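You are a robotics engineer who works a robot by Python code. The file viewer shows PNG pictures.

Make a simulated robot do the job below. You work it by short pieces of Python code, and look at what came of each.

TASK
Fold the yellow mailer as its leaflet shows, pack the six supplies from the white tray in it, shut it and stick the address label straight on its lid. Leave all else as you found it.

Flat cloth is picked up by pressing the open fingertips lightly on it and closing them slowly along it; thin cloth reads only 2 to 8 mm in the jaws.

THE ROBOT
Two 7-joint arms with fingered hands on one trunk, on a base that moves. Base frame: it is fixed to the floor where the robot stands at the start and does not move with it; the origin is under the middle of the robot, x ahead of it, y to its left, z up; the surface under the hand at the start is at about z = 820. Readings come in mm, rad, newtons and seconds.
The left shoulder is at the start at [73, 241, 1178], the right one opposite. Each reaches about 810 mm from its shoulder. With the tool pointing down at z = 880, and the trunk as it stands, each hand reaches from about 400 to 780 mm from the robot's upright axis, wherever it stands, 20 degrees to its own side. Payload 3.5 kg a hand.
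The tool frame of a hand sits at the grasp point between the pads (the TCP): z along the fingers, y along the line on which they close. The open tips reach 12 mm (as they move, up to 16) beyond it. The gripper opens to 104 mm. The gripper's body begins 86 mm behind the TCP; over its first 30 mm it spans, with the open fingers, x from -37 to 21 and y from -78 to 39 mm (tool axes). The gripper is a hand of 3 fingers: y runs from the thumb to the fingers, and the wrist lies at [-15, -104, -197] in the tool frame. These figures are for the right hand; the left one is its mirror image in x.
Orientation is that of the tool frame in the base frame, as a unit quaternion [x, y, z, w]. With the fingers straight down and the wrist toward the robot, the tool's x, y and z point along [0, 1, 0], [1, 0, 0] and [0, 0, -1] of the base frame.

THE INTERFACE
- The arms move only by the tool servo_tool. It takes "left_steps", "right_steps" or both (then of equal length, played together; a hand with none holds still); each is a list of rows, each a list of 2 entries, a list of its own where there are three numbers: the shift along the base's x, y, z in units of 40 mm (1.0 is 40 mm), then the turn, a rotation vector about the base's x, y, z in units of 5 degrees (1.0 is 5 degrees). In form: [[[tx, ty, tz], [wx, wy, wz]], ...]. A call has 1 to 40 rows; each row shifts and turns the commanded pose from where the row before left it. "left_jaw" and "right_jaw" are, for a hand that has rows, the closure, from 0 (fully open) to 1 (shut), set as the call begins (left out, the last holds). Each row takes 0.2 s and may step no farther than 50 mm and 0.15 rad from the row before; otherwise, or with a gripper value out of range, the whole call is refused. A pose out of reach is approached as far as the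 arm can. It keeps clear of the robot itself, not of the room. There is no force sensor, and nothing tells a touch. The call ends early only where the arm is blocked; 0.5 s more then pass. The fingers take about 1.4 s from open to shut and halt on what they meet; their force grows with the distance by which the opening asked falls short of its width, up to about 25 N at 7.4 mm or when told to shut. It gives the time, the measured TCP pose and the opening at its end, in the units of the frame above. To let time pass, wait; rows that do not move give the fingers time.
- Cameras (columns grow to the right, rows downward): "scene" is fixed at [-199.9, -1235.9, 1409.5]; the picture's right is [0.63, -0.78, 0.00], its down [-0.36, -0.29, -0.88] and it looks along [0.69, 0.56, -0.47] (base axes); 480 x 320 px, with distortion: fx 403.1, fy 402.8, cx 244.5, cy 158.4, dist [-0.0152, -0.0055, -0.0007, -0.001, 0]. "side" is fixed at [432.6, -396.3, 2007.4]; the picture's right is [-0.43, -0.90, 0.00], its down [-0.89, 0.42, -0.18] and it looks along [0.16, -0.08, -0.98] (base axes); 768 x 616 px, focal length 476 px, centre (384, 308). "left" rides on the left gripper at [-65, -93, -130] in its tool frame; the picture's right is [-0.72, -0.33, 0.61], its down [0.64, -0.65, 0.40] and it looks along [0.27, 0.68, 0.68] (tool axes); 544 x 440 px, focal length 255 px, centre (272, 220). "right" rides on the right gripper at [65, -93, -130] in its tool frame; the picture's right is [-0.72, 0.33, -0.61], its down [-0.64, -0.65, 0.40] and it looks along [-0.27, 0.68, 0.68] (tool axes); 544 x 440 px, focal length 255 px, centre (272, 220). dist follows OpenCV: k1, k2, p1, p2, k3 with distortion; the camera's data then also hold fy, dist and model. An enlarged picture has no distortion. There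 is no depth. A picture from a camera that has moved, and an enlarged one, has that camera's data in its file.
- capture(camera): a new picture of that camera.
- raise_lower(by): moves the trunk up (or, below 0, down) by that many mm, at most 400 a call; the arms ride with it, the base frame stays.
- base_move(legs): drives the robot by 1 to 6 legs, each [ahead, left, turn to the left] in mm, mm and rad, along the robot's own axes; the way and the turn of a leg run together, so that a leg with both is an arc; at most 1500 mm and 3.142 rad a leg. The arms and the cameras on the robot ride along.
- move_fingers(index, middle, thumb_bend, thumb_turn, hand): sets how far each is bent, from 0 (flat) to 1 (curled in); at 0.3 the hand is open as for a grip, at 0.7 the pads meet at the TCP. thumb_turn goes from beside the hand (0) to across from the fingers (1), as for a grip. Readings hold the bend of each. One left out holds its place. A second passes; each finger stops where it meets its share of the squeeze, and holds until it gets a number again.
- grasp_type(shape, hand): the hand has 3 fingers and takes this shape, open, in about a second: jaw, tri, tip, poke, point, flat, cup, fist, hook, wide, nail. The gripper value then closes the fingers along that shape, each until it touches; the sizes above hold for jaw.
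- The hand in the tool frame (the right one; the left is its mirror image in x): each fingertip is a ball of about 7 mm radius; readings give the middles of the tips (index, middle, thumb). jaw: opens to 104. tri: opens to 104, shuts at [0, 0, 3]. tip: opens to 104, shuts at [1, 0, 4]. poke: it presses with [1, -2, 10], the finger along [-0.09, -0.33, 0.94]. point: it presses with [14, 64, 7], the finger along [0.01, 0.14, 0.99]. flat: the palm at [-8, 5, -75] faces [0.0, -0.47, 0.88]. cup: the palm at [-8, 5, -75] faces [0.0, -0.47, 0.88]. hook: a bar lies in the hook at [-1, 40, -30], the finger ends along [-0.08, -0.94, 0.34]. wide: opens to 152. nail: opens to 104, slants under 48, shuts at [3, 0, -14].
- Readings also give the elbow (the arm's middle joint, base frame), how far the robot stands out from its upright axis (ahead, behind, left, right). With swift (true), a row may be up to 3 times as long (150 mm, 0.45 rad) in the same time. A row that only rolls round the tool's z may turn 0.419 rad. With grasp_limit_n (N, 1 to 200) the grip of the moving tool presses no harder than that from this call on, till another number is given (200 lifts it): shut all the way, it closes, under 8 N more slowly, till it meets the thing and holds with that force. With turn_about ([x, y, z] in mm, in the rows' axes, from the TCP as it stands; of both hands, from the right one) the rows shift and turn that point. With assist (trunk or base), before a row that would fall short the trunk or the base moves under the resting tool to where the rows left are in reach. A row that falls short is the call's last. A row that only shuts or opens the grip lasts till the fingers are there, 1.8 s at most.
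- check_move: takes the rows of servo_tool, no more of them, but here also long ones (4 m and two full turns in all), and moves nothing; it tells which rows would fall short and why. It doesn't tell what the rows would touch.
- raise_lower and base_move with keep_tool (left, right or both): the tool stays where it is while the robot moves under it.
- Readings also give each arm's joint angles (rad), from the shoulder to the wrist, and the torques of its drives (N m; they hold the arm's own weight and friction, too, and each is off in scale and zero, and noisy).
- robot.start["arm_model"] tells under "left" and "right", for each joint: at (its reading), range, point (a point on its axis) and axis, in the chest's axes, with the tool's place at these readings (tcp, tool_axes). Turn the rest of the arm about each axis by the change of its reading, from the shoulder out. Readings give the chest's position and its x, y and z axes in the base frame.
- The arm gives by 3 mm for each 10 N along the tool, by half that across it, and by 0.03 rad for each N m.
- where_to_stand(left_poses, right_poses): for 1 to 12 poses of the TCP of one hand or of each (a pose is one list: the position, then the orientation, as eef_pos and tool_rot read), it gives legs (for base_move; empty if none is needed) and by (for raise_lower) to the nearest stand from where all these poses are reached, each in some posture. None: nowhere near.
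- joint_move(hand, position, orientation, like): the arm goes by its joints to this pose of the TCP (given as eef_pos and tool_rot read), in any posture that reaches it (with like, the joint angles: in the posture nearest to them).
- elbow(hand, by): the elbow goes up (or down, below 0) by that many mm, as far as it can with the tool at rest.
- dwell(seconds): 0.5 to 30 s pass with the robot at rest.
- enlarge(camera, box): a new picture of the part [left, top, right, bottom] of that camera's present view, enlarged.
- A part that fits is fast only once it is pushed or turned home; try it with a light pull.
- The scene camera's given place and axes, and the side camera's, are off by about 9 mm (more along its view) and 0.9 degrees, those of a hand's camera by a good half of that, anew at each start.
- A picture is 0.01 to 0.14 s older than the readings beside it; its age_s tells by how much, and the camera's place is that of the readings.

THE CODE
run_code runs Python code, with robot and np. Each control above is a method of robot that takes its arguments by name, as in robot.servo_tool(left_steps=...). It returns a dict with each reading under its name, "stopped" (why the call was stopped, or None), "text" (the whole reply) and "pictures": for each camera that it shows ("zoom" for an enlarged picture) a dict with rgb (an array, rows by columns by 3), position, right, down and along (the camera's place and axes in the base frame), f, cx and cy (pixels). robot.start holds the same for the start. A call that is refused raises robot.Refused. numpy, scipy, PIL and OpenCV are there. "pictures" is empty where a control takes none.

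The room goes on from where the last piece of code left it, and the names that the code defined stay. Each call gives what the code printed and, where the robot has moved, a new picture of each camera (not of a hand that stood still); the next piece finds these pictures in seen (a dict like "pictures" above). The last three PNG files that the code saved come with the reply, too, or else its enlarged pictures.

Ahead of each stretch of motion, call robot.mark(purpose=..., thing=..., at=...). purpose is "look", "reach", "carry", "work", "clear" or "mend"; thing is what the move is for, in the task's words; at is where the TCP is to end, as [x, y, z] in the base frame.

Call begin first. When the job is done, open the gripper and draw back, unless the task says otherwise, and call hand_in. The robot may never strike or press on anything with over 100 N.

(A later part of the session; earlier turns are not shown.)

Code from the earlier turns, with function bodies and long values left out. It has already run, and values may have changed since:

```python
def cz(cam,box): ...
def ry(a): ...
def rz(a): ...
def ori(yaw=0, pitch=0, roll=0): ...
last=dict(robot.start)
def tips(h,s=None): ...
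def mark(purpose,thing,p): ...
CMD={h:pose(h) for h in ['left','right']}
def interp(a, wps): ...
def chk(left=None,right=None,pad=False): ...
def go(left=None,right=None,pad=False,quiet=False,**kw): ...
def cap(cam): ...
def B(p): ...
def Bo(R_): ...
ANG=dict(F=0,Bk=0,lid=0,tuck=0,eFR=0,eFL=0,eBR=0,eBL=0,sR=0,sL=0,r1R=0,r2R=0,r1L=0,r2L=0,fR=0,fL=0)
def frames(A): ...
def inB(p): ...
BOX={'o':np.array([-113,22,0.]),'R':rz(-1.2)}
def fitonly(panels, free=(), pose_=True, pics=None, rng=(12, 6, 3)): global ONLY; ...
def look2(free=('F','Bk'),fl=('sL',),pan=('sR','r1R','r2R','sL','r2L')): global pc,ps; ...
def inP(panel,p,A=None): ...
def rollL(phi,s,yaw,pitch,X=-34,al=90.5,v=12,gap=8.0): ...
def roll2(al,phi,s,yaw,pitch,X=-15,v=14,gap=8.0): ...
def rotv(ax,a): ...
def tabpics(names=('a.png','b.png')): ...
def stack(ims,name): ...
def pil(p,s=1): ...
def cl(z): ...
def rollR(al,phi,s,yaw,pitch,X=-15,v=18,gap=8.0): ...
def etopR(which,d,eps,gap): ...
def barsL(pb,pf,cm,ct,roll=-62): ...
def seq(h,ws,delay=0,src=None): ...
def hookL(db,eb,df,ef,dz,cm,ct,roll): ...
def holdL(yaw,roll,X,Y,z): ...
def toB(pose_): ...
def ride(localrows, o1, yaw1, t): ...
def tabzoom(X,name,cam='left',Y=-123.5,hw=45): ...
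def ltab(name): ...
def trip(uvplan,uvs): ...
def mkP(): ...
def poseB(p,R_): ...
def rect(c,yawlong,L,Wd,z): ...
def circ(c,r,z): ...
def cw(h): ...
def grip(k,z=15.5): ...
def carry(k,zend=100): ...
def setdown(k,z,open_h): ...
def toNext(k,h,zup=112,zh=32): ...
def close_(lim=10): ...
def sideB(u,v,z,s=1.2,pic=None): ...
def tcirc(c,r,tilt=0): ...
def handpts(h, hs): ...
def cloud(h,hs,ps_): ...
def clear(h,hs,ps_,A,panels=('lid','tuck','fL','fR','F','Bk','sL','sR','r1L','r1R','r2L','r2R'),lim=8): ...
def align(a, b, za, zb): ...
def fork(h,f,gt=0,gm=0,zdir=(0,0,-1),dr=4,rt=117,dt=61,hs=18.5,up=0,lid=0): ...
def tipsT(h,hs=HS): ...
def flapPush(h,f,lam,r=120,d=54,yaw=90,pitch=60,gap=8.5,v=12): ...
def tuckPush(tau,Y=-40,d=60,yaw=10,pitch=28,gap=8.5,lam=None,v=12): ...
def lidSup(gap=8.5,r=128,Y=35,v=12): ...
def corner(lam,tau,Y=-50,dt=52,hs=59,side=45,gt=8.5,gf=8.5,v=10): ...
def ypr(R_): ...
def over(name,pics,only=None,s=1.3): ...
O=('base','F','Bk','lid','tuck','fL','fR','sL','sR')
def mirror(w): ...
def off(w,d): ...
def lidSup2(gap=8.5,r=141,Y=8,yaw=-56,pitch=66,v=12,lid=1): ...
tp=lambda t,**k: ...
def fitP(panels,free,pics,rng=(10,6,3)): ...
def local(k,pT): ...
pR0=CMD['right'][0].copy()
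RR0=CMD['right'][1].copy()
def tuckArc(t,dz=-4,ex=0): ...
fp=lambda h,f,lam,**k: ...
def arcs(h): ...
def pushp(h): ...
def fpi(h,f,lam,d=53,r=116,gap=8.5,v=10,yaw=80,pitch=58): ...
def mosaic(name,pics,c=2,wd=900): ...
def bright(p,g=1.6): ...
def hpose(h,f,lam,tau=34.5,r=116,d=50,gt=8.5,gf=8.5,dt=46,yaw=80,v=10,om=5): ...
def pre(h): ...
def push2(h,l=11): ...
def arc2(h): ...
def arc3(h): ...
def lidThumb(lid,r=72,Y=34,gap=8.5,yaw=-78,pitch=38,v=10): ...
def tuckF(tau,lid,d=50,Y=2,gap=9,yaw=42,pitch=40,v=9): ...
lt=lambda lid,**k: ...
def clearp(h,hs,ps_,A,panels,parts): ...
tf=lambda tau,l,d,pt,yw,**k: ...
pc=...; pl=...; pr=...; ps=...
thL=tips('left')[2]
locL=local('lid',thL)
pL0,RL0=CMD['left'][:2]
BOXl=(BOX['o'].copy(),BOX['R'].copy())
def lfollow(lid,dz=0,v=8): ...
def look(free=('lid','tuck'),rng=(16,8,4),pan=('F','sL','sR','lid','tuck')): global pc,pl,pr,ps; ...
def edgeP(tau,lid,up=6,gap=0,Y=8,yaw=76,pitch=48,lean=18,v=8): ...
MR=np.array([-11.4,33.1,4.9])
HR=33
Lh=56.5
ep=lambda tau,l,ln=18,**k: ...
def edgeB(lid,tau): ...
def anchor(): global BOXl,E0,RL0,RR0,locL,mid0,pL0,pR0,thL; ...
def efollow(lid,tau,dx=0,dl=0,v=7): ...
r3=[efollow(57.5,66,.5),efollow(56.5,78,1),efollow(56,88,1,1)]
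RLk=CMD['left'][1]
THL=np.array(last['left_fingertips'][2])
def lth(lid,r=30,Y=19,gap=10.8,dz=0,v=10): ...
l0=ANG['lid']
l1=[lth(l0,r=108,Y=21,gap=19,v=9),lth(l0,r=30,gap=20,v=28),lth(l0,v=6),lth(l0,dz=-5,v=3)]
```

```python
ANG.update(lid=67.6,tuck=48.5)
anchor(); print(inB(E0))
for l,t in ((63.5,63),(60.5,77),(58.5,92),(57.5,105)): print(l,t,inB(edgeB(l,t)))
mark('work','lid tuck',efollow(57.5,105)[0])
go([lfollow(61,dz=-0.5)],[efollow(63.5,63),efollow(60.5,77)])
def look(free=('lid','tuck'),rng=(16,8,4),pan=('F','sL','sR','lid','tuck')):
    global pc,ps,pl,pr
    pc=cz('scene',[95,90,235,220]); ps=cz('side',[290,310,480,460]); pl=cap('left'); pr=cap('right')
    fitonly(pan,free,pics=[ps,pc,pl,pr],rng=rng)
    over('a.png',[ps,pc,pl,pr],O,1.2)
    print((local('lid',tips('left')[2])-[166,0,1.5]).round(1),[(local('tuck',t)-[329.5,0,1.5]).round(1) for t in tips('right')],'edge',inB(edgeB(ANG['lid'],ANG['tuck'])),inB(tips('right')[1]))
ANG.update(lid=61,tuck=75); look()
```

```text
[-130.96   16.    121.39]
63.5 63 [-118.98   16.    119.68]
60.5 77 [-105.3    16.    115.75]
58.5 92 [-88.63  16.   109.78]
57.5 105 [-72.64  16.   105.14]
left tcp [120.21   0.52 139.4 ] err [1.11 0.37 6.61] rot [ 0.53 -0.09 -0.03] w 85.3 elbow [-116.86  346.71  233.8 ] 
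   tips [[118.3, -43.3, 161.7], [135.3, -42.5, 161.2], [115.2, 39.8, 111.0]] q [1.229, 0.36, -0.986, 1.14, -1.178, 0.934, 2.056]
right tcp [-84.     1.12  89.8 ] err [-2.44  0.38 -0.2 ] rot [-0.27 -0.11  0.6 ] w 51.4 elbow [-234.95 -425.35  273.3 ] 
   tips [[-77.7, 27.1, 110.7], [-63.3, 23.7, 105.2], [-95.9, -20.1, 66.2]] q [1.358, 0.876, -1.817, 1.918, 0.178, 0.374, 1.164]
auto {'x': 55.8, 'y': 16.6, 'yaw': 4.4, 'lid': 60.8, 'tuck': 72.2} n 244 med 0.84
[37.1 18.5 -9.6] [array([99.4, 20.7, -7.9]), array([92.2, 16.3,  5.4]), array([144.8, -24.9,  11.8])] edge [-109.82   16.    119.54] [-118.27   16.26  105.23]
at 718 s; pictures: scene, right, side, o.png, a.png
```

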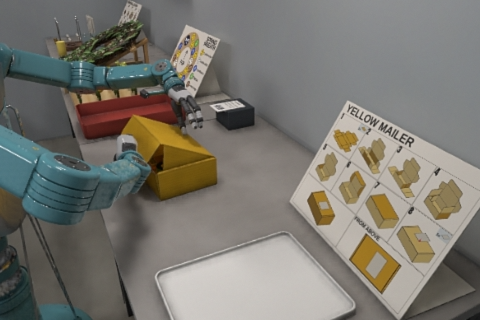

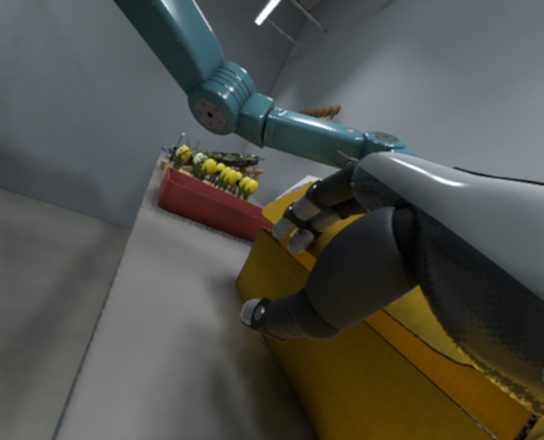

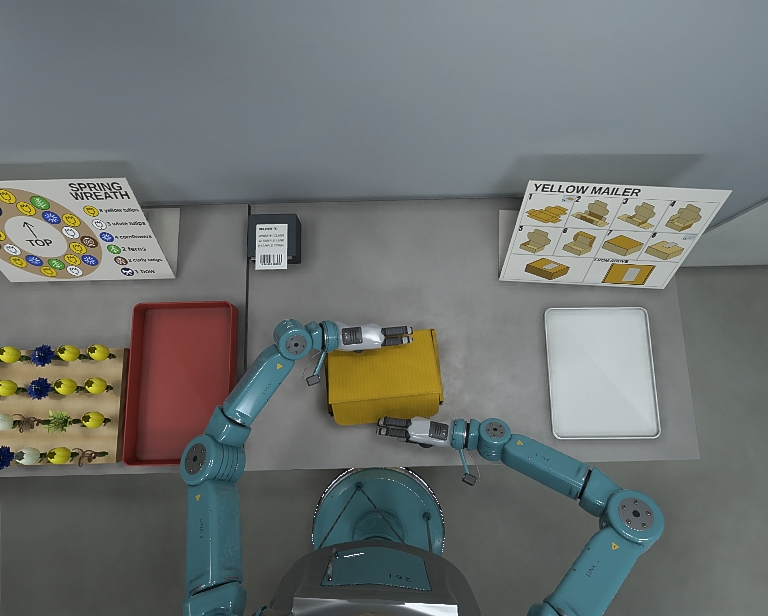

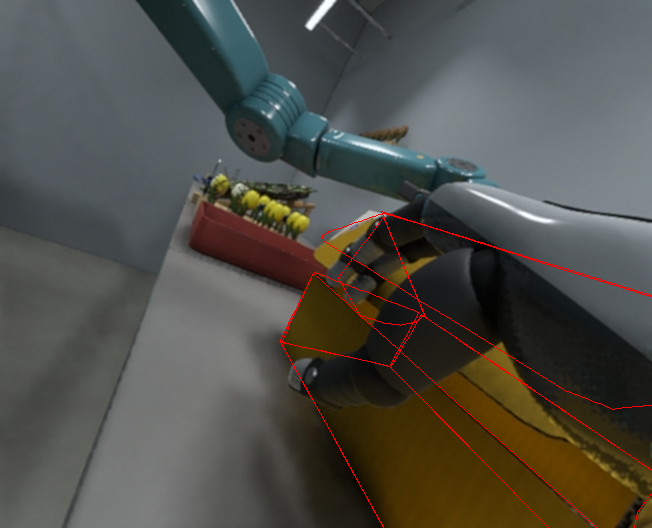

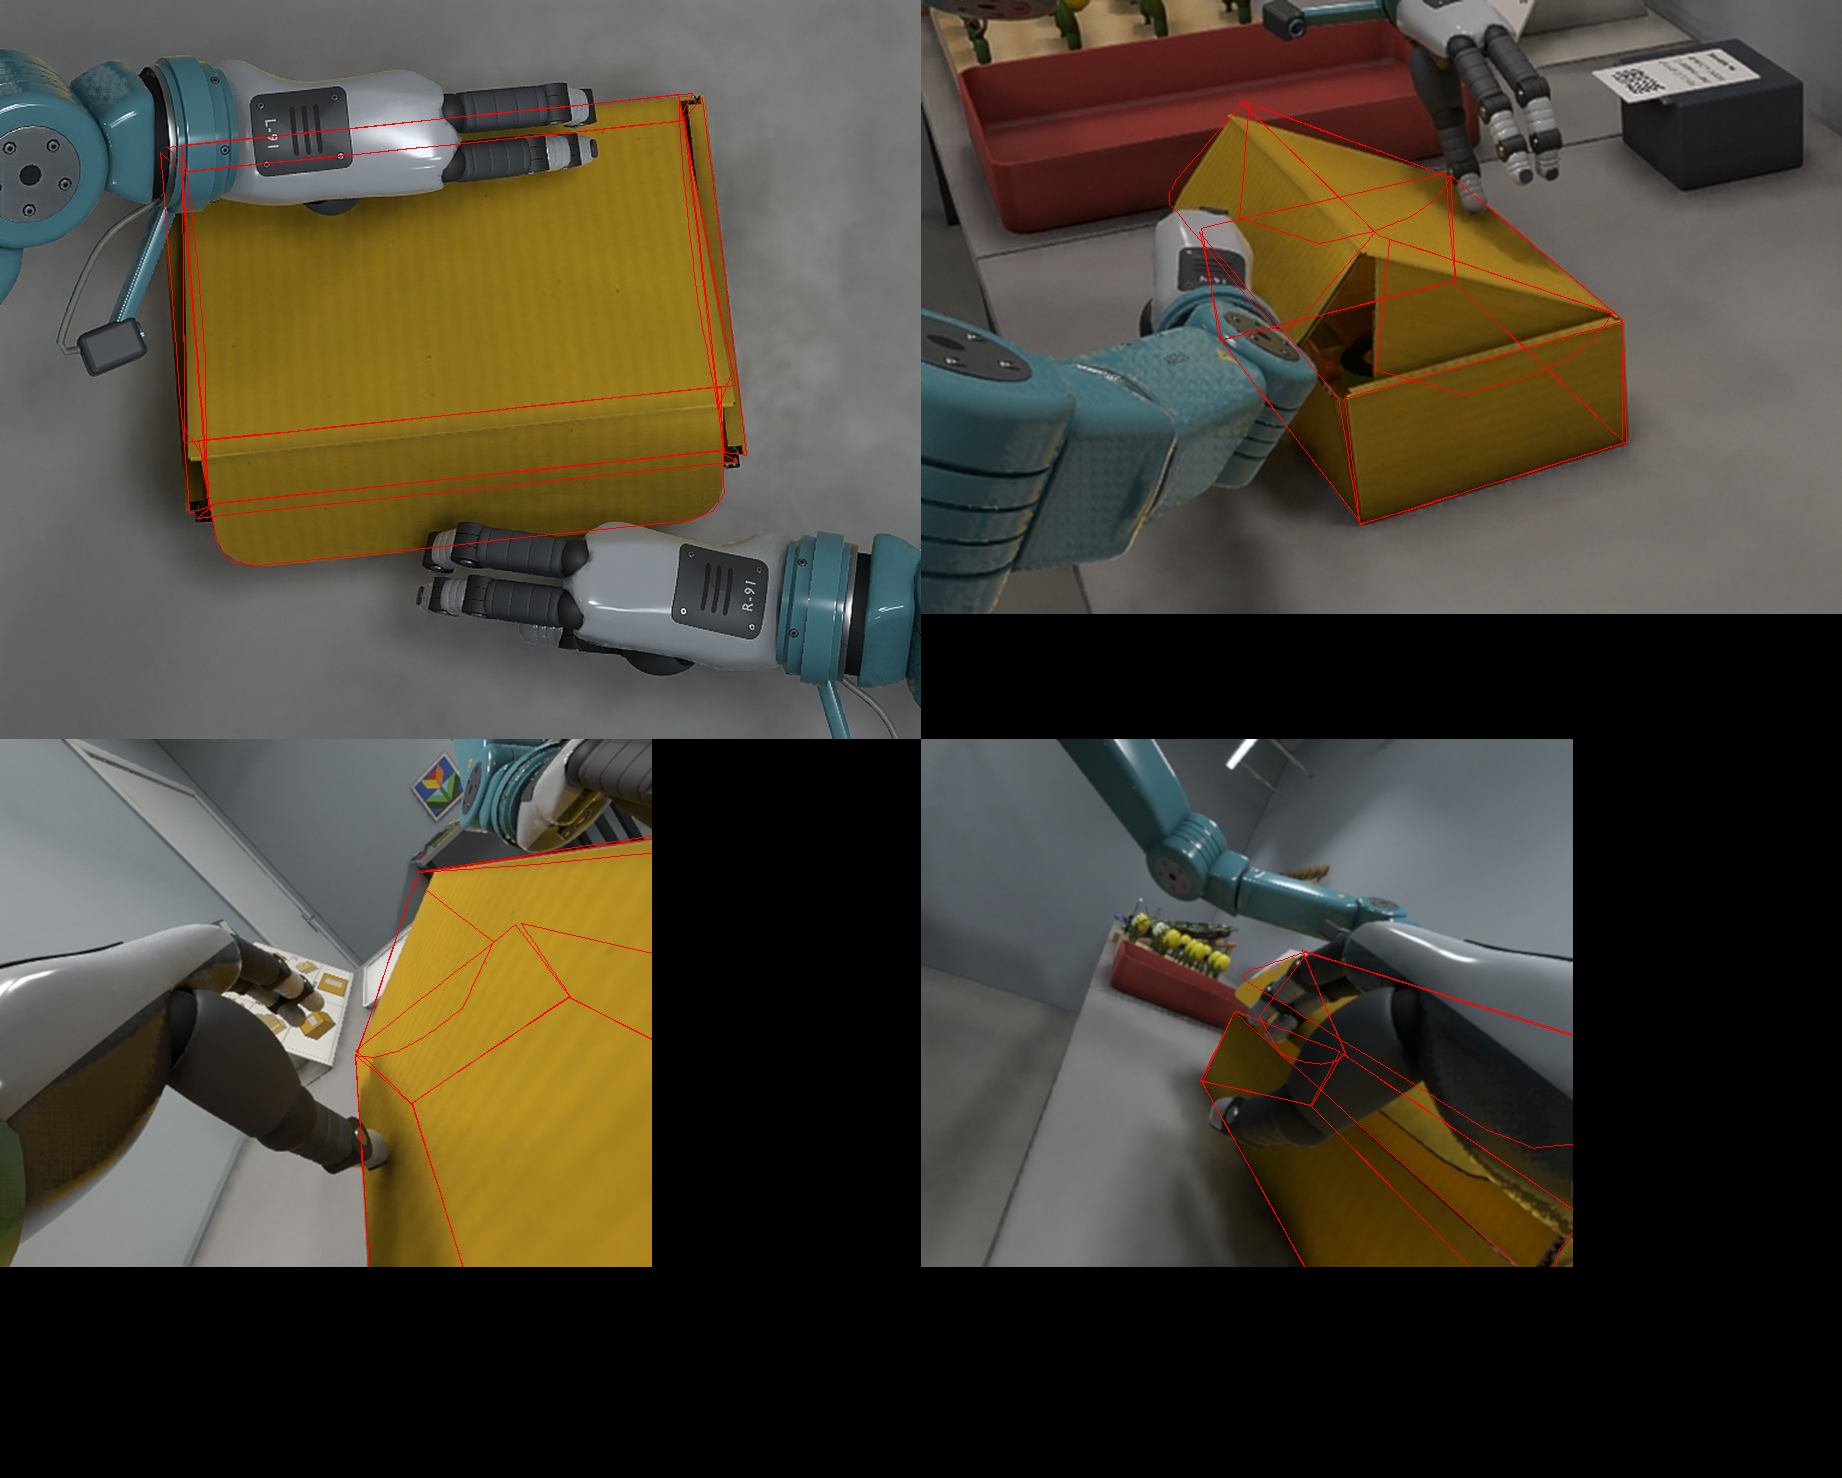

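```python
ANG.update(lid=66,tuck=72); look(rng=(8,5,3))
z1=cz('right',[240,180,370,290]); z2=cz('scene',[135,135,195,180])
mosaic('b.png',[bright(z1,1.3),bright(z2,1.3)])
```

```text
auto {'x': 56.2, 'y': 16.9, 'yaw': 4.3, 'lid': 64.1, 'tuck': 72.5} n 219 med 0.75
[ 36.8  18.4 -11.5] [array([ 89.9,  20.1, -17. ]), array([83.5, 15.7, -3.3]), array([136.4, -25.5,  -0.2])] edge [-111.34   16.    107.75] [-118.69   15.69  105.23]
at 718 s; pictures: o.png, a.png, b.png
```

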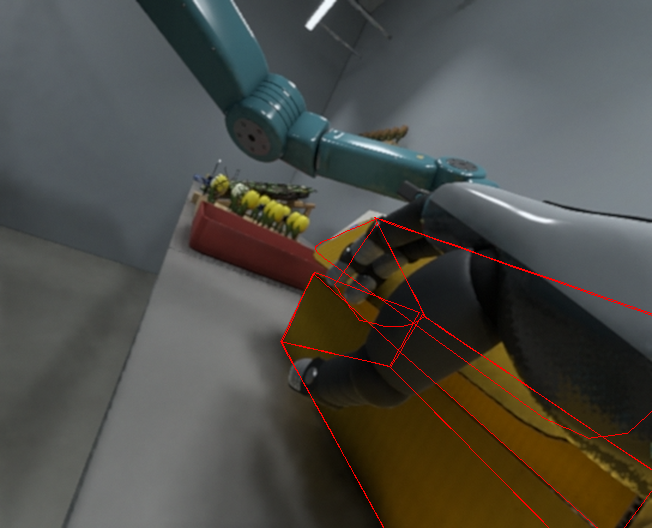

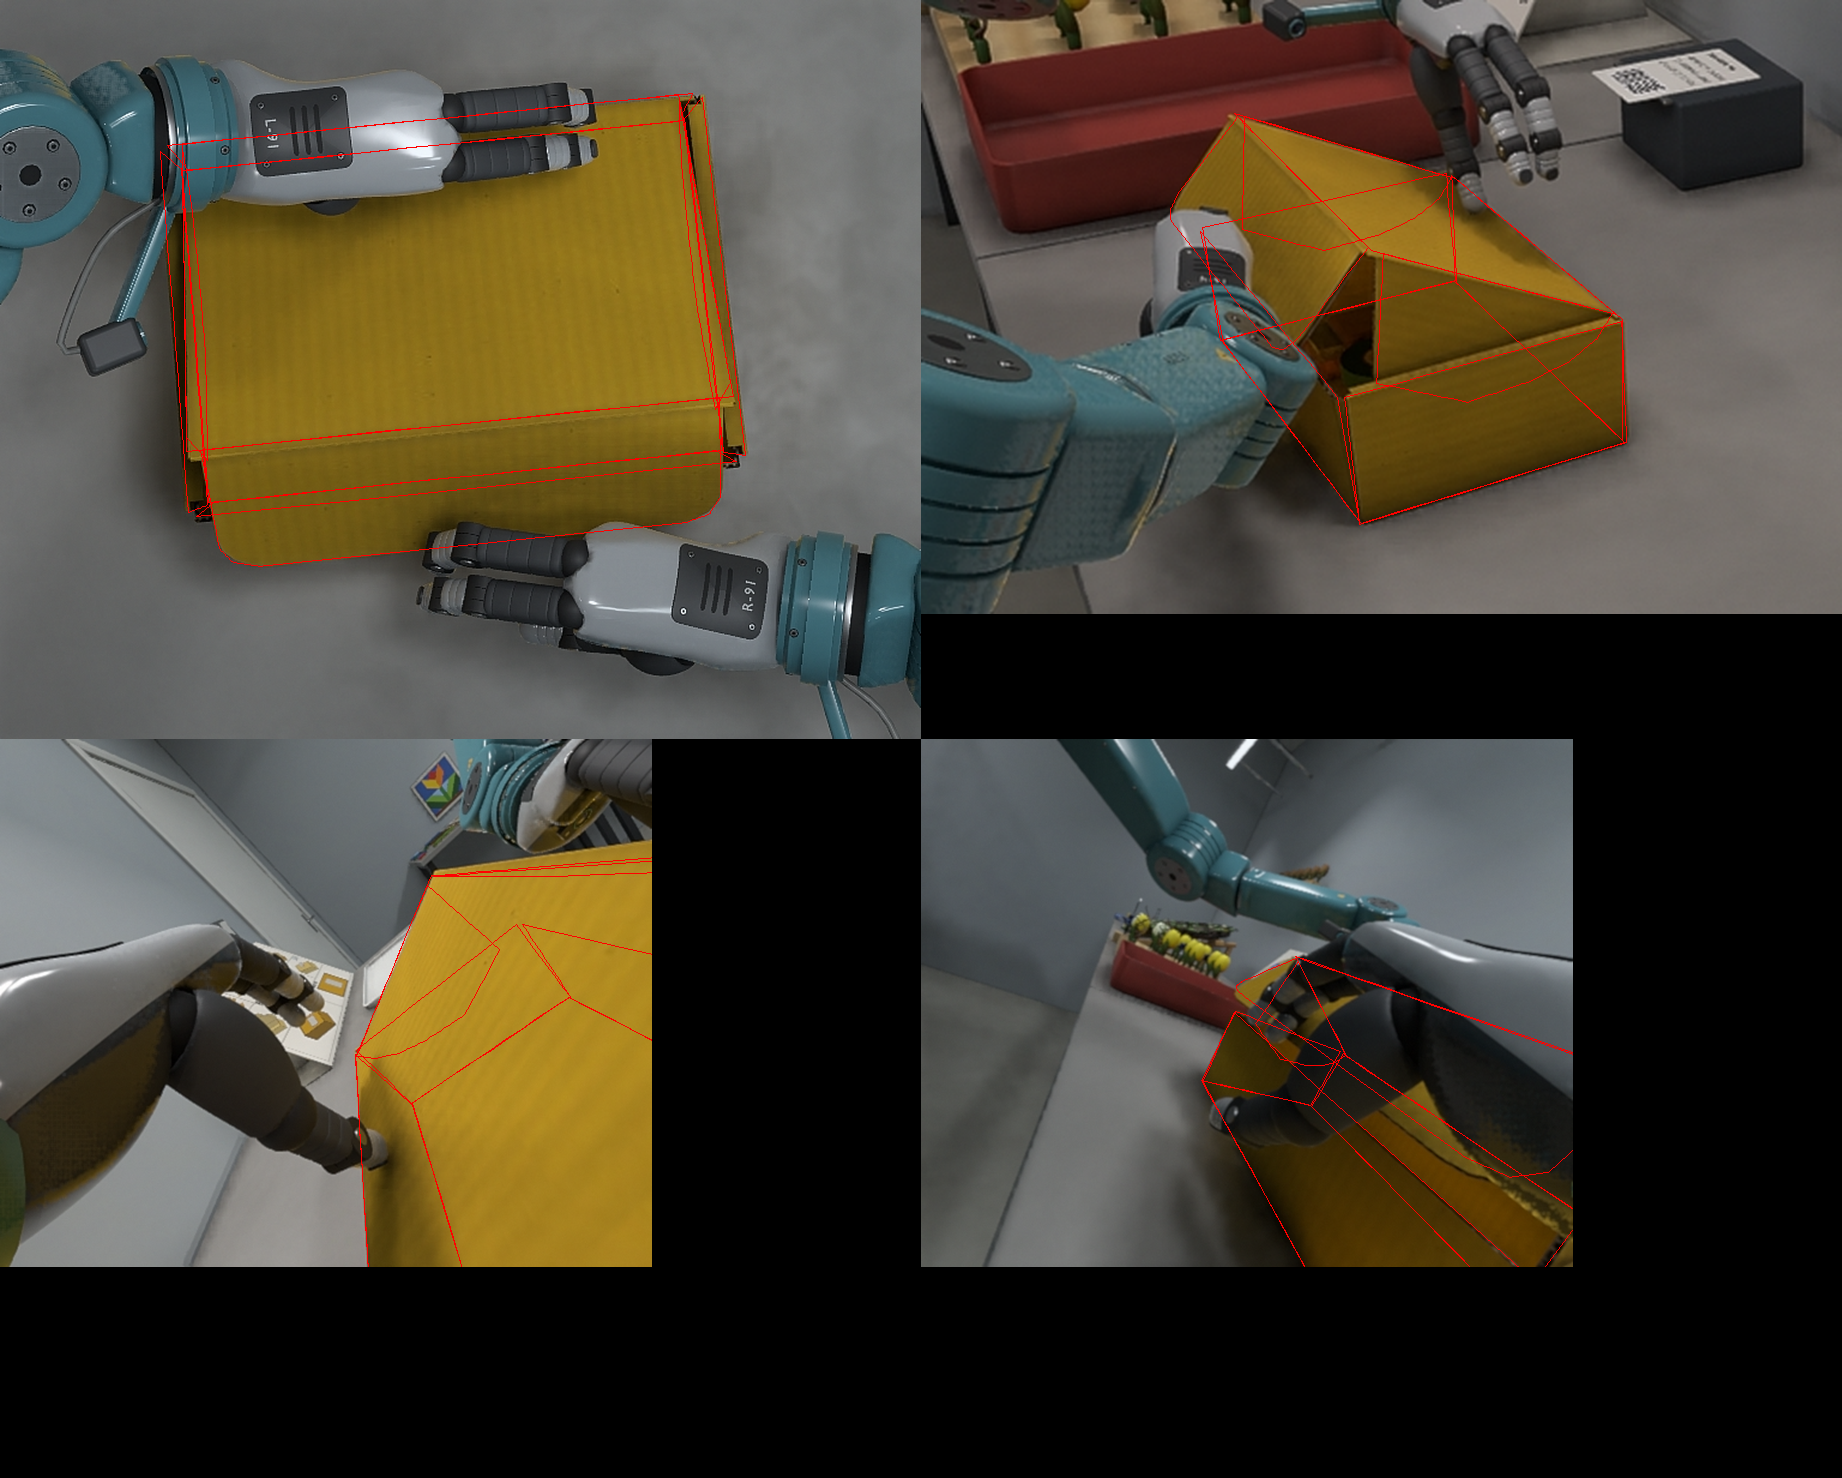

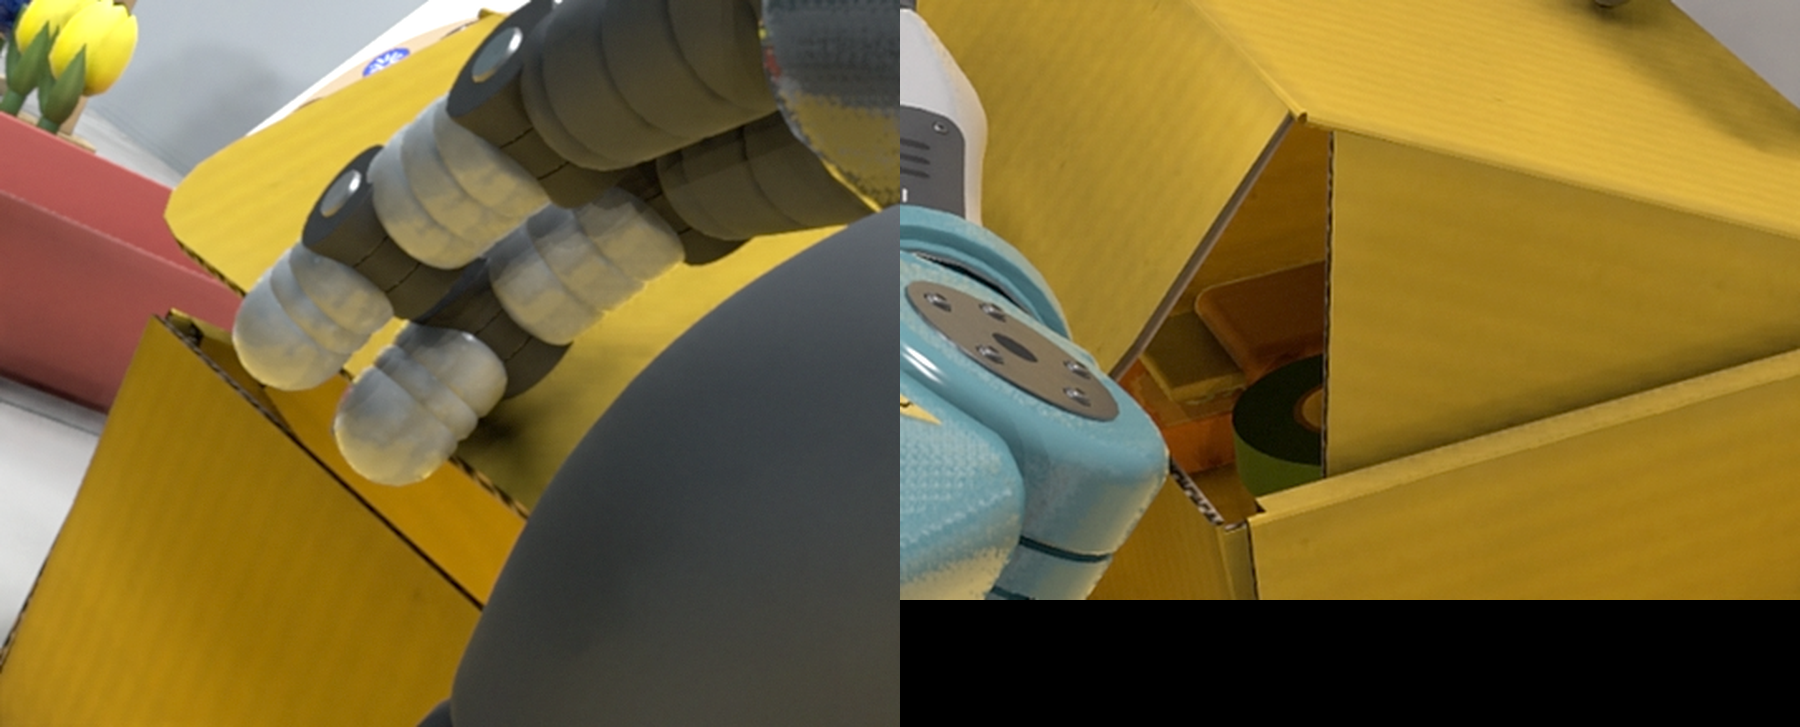

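```python
BOX['o']=np.array([55.3,16.8,0]); BOX['R']=rz(4.4); ANG.update(lid=64.8,tuck=72)
anchor(); print(inB(E0),inB(edgeB(62.5,82)),inB(edgeB(60.5,92)))
go([lfollow(60.5,dz=1.8,v=3)],[efollow(62.5,82,v=6),efollow(60.5,92,dx=.5,v=6)])
ANG.update(lid=61.5,tuck=90); look(rng=(10,6,3))
z1=cz('right',[240,180,370,290]); z2=cz('scene',[135,135,195,180])
mosaic('b.png',[bright(z1,1.3),bright(z2,1.3)])
```

```text
[-112.05   16.    105.77] [-101.23   16.    104.68] [-89.45  16.   103.61]
left tcp [121.43  -0.69 142.6 ] err [ 0.18 -1.    6.13] rot [ 0.4  -0.15 -0.15] w 84.5 elbow [-112.72  348.72  233.3 ] 
   tips [[119.4, -44.5, 165.0], [136.4, -43.7, 164.5], [116.8, 39.8, 113.5]] q [1.234, 0.356, -0.984, 1.134, -1.175, 0.935, 2.054]
right tcp [-60.06   1.18  86.1 ] err [-1.54 -1.34 -1.74] rot [-0.29 -0.07  0.51] w 52.2 elbow [-221.13 -415.41  271.3 ] 
   tips [[-53.7, 27.1, 107.0], [-38.4, 25.3, 101.8], [-72.0, -20.0, 62.5]] q [1.382, 0.826, -1.822, 1.822, 0.18, 0.422, 1.197]
auto {'x': 55.8, 'y': 16.7, 'yaw': 4.3, 'lid': 59.7, 'tuck': 93.0} n 207 med 0.68
[ 37.2  18.5 -11.8] [array([ 85.4,  18.6, -18.4]), array([82.3, 15.6, -2.7]), array([134.8, -27. , -15.2])] edge [-88.02  16.   105.54] [-93.22  15.63 101.85]
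at 720 s; pictures: scene, right, side, o.png, a.png, b.png
```

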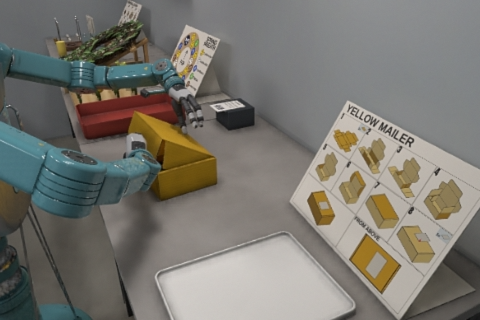

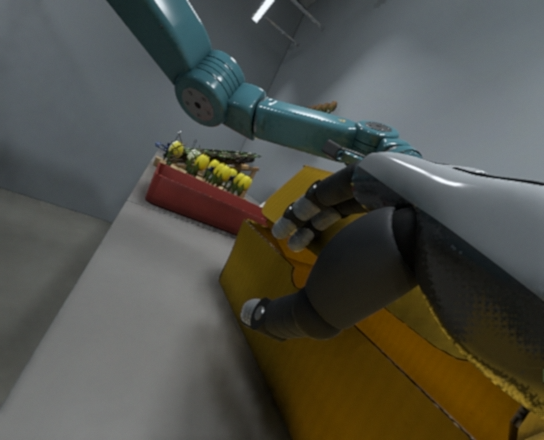

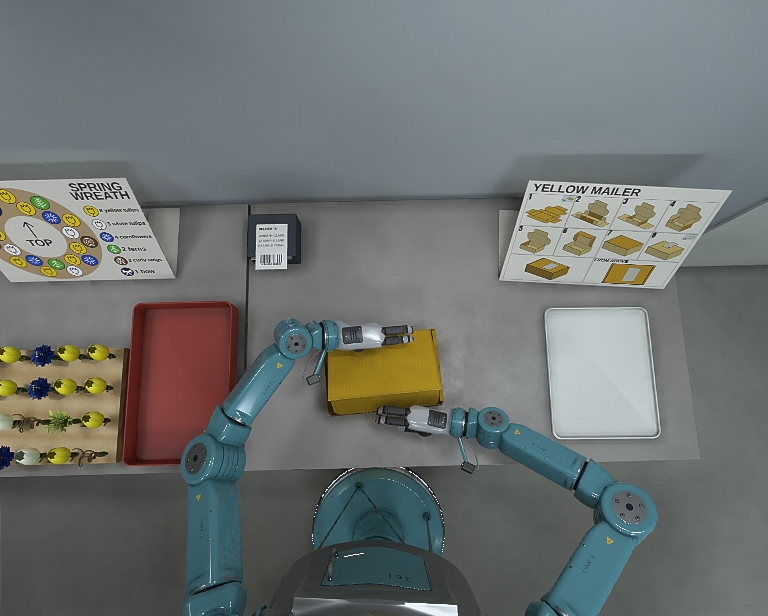

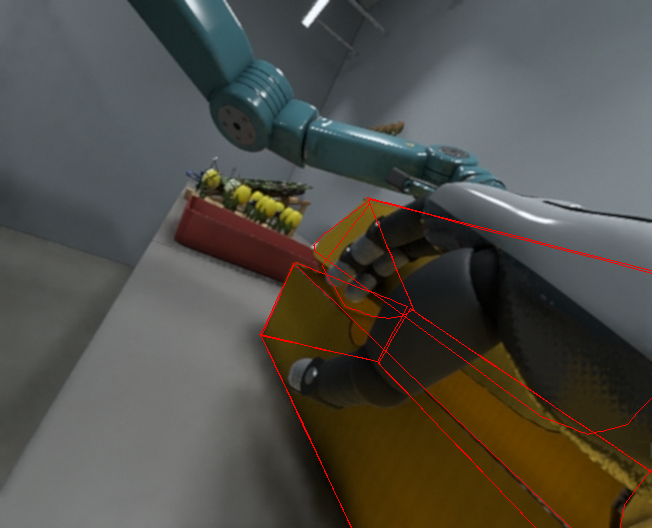

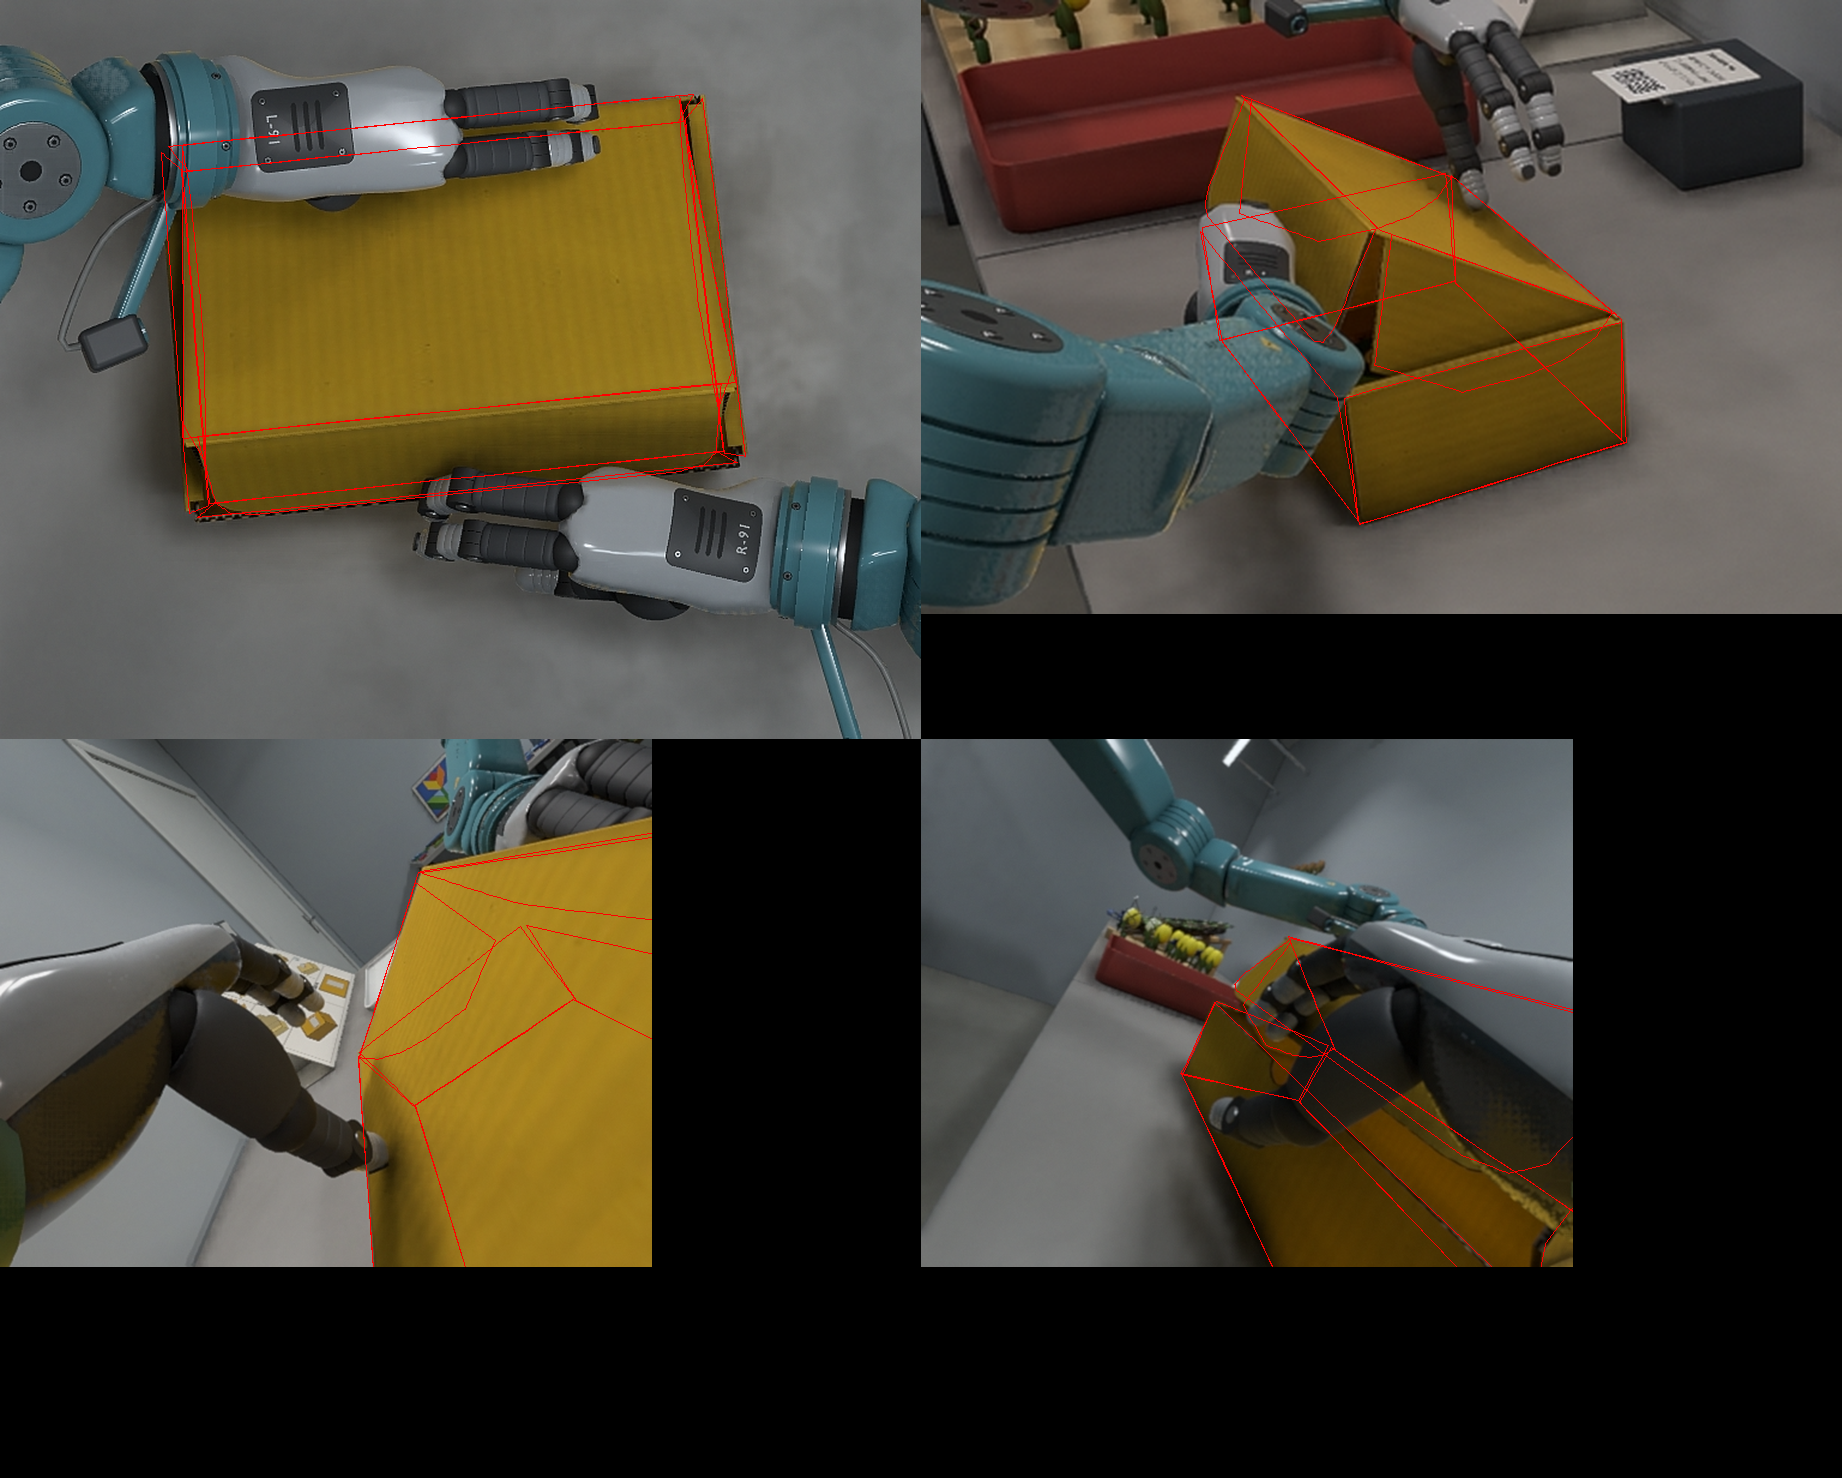

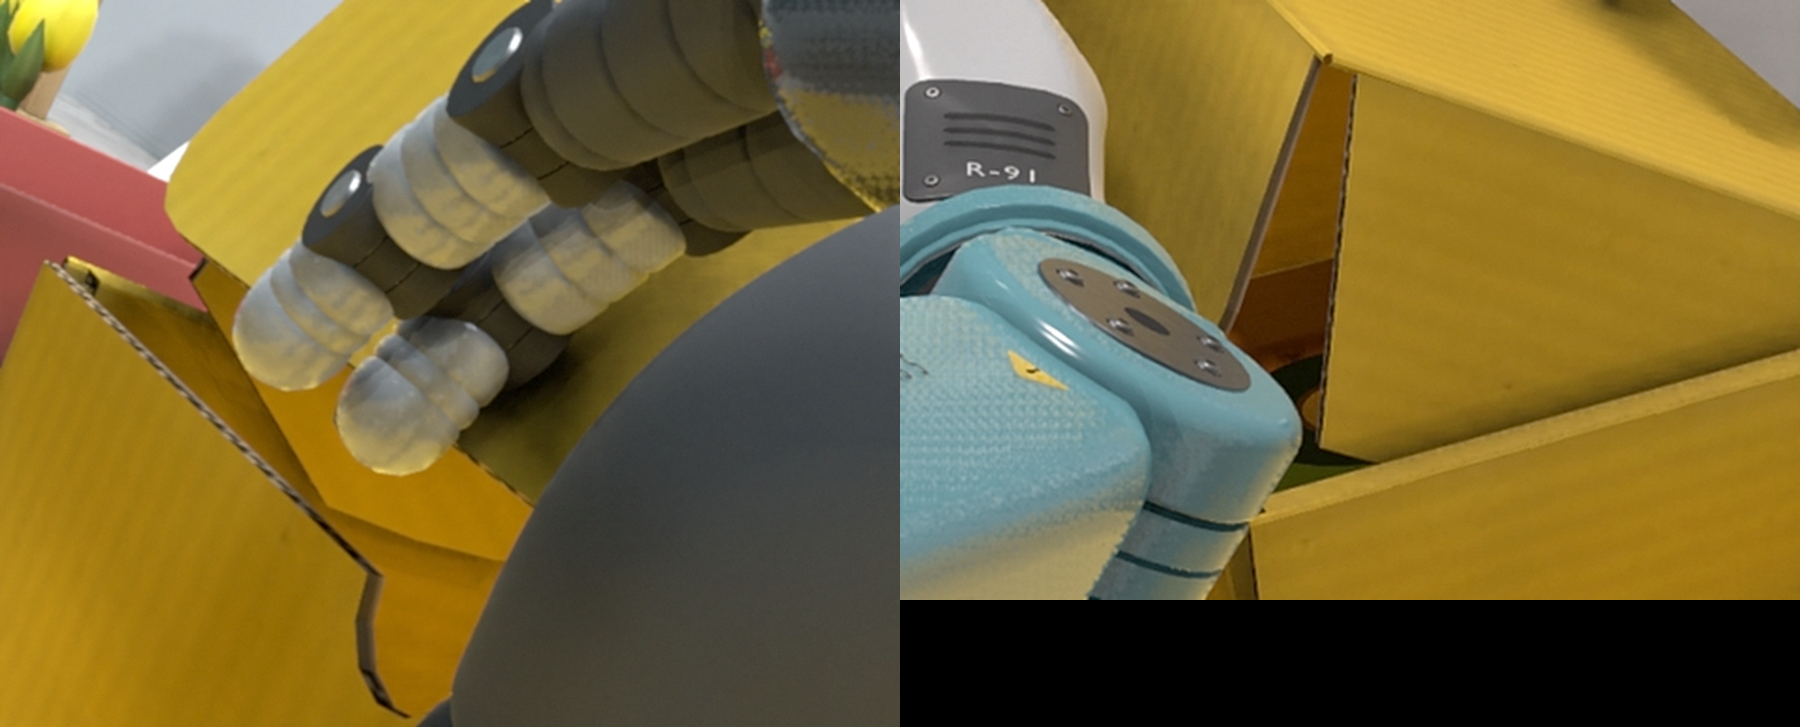

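```python
BOX['o']=np.array([55.0,16.8,0]); BOX['R']=rz(4.4); ANG.update(lid=60,tuck=92.5)
anchor()
def faceP(tau,lid,zc,lean,gap=0,Y=16,yaw=72,pitch=48,v=5):
    R_=Bo(ry(lean)@ori(yaw,pitch)); A=dict(ANG,lid=lid,tuck=tau)
    p=B([-115,Y,zc])-R_@MR
    P,Rr,N=cloud('right',HR,(p,R_)); k=[i for i,n in enumerate(N) if n.startswith('mid')]; Pb=inB(P[k]); M=np.linalg.inv(frames(A)['tuck'])
    for dx in np.arange(0,60,.25):
        Q=(np.c_[Pb+[dx,0,0],np.ones(len(Pb))]@M.T)[:,:3]
        d=np.hypot(np.maximum(0,np.maximum(Q[:,0]-406,329.5-Q[:,0])),np.maximum(abs(Q[:,2]-1.5)-1.5,0))-Rr[k]
        if d.min()<=0: break
    return (p+BOX['R']@[dx-gap,0,0],R_,v)
w=faceP(92.5,60,103.5,17,yaw=73.5); print('now',inB(w[0]+w[1]@MR),inB(mid0))
FP=[(103,58.8,102,14),(104,63,100.5,10),(102,67,99.5,6),(99,71,99,2)]
r3=[faceP(*f,gap=-2.5) for f in FP]
for f,w in zip(FP,r3):
    A=dict(ANG,lid=f[1],tuck=f[0]); print(f,inB(w[0]+w[1]@MR).round(1),inB(edgeB(f[1],f[0])).round(),clearp('right',HR,off(w,[-2.5,0,0])[:2],A,('tuck','F','sR'),('idx','mid','thm','body','cam')))
```

```text
now [-97.5  16.  103.5] [-90.5   15.83 102.95]
(103, 58.8, 102, 14) [-81.5  16.  102. ] [-76.  16. 102.] {'tuck/idx': 16, 'tuck/mid': 0, 'tuck/body': 17, 'F/idx': 19, 'F/mid': 12, 'F/thm': 25}
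(104, 63, 100.5, 10) [-78.   16.  100.5] [-75.  16.  90.] {'tuck/idx': 16, 'tuck/mid': 0, 'tuck/body': 17, 'F/idx': 15, 'F/mid': 11, 'F/thm': 18}
(102, 67, 99.5, 6) [-78.5  16.   99.5] [-78.  16.  79.] {'tuck/idx': 16, 'tuck/mid': 0, 'tuck/body': 18, 'F/idx': 13, 'F/mid': 10, 'F/thm': 16}
(99, 71, 99, 2) [-79.7  16.   99. ] [-81.  16.  68.] {'tuck/idx': 16, 'tuck/mid': 0, 'tuck/thm': 24, 'tuck/body': 20, 'F/idx': 13, 'F/mid': 9, 'F/thm': 14}
at 720 s; pictures: none, as the robot has not moved
```

```python
r3=[faceP(*f,gap=-5.5) for f in FP]
lw=[lfollow(59,dz=0),lfollow(59,dz=0),lfollow(59,dz=0),lfollow(62,dz=-1.5),lfollow(65,dz=-2),lfollow(68,dz=-2.5),lfollow(71,dz=-2.5)]
a=interp(CMD['right'],[r3[0][:2]+(5.2,)]); print(len(a))
rw=[w+(60,9) for w in a]; rw=rw[-3:] if len(rw)>3 else rw
rw+=[r3[1][:2]+(60,9),r3[2][:2]+(60,9),r3[2][:2]+(60,9),r3[3][:2]+(60,9)]
lw=[w[:2]+(60,9) for w in lw][-len(rw):]
go(lw,rw)
ANG.update(lid=68,tuck=101); look(rng=(14,8,4))
z1=cz('right',[220,170,370,300]); z2=cz('scene',[135,135,195,180])
mosaic('b.png',[bright(z1,1.3),bright(z2,1.3)])
```

```text
3
left tcp [117.97   0.37 139.8 ] err [ 2.02  0.47 10.99] rot [ 0.98 -0.49 -0.14] w 83.6 elbow [-117.65  352.07  234.6 ] 
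   tips [[115.8, -43.6, 161.8], [132.8, -42.9, 161.4], [117.4, 40.3, 112.9]] q [1.23, 0.37, -0.993, 1.164, -1.189, 0.923, 2.072]
right tcp [-43.58   3.86  76.5 ] err [-2.96 -0.56 -1.85] rot [-0.5  -0.12  0.45] w 51.6 elbow [-235.47 -408.33  245.5 ] 
   tips [[-42.4, 29.5, 98.6], [-27.1, 26.4, 97.4], [-49.4, -16.8, 50.3]] q [1.21, 0.82, -1.653, 1.787, 0.127, 0.417, 0.929]
auto {'x': 56.0, 'y': 16.6, 'yaw': 4.3, 'lid': 64.7, 'tuck': 103.3} n 205 med 0.64
[ 35.4  19.1 -14.7] [array([ 69. ,  20.3, -23.4]), array([66.4, 16.1, -8.6]), array([118.4, -25.4, -21.5])] edge [-76.32  16.    85.55] [-82.09  16.07  97.43]
at 722 s; pictures: scene, right, left, side, o.png, a.png, b.png
```

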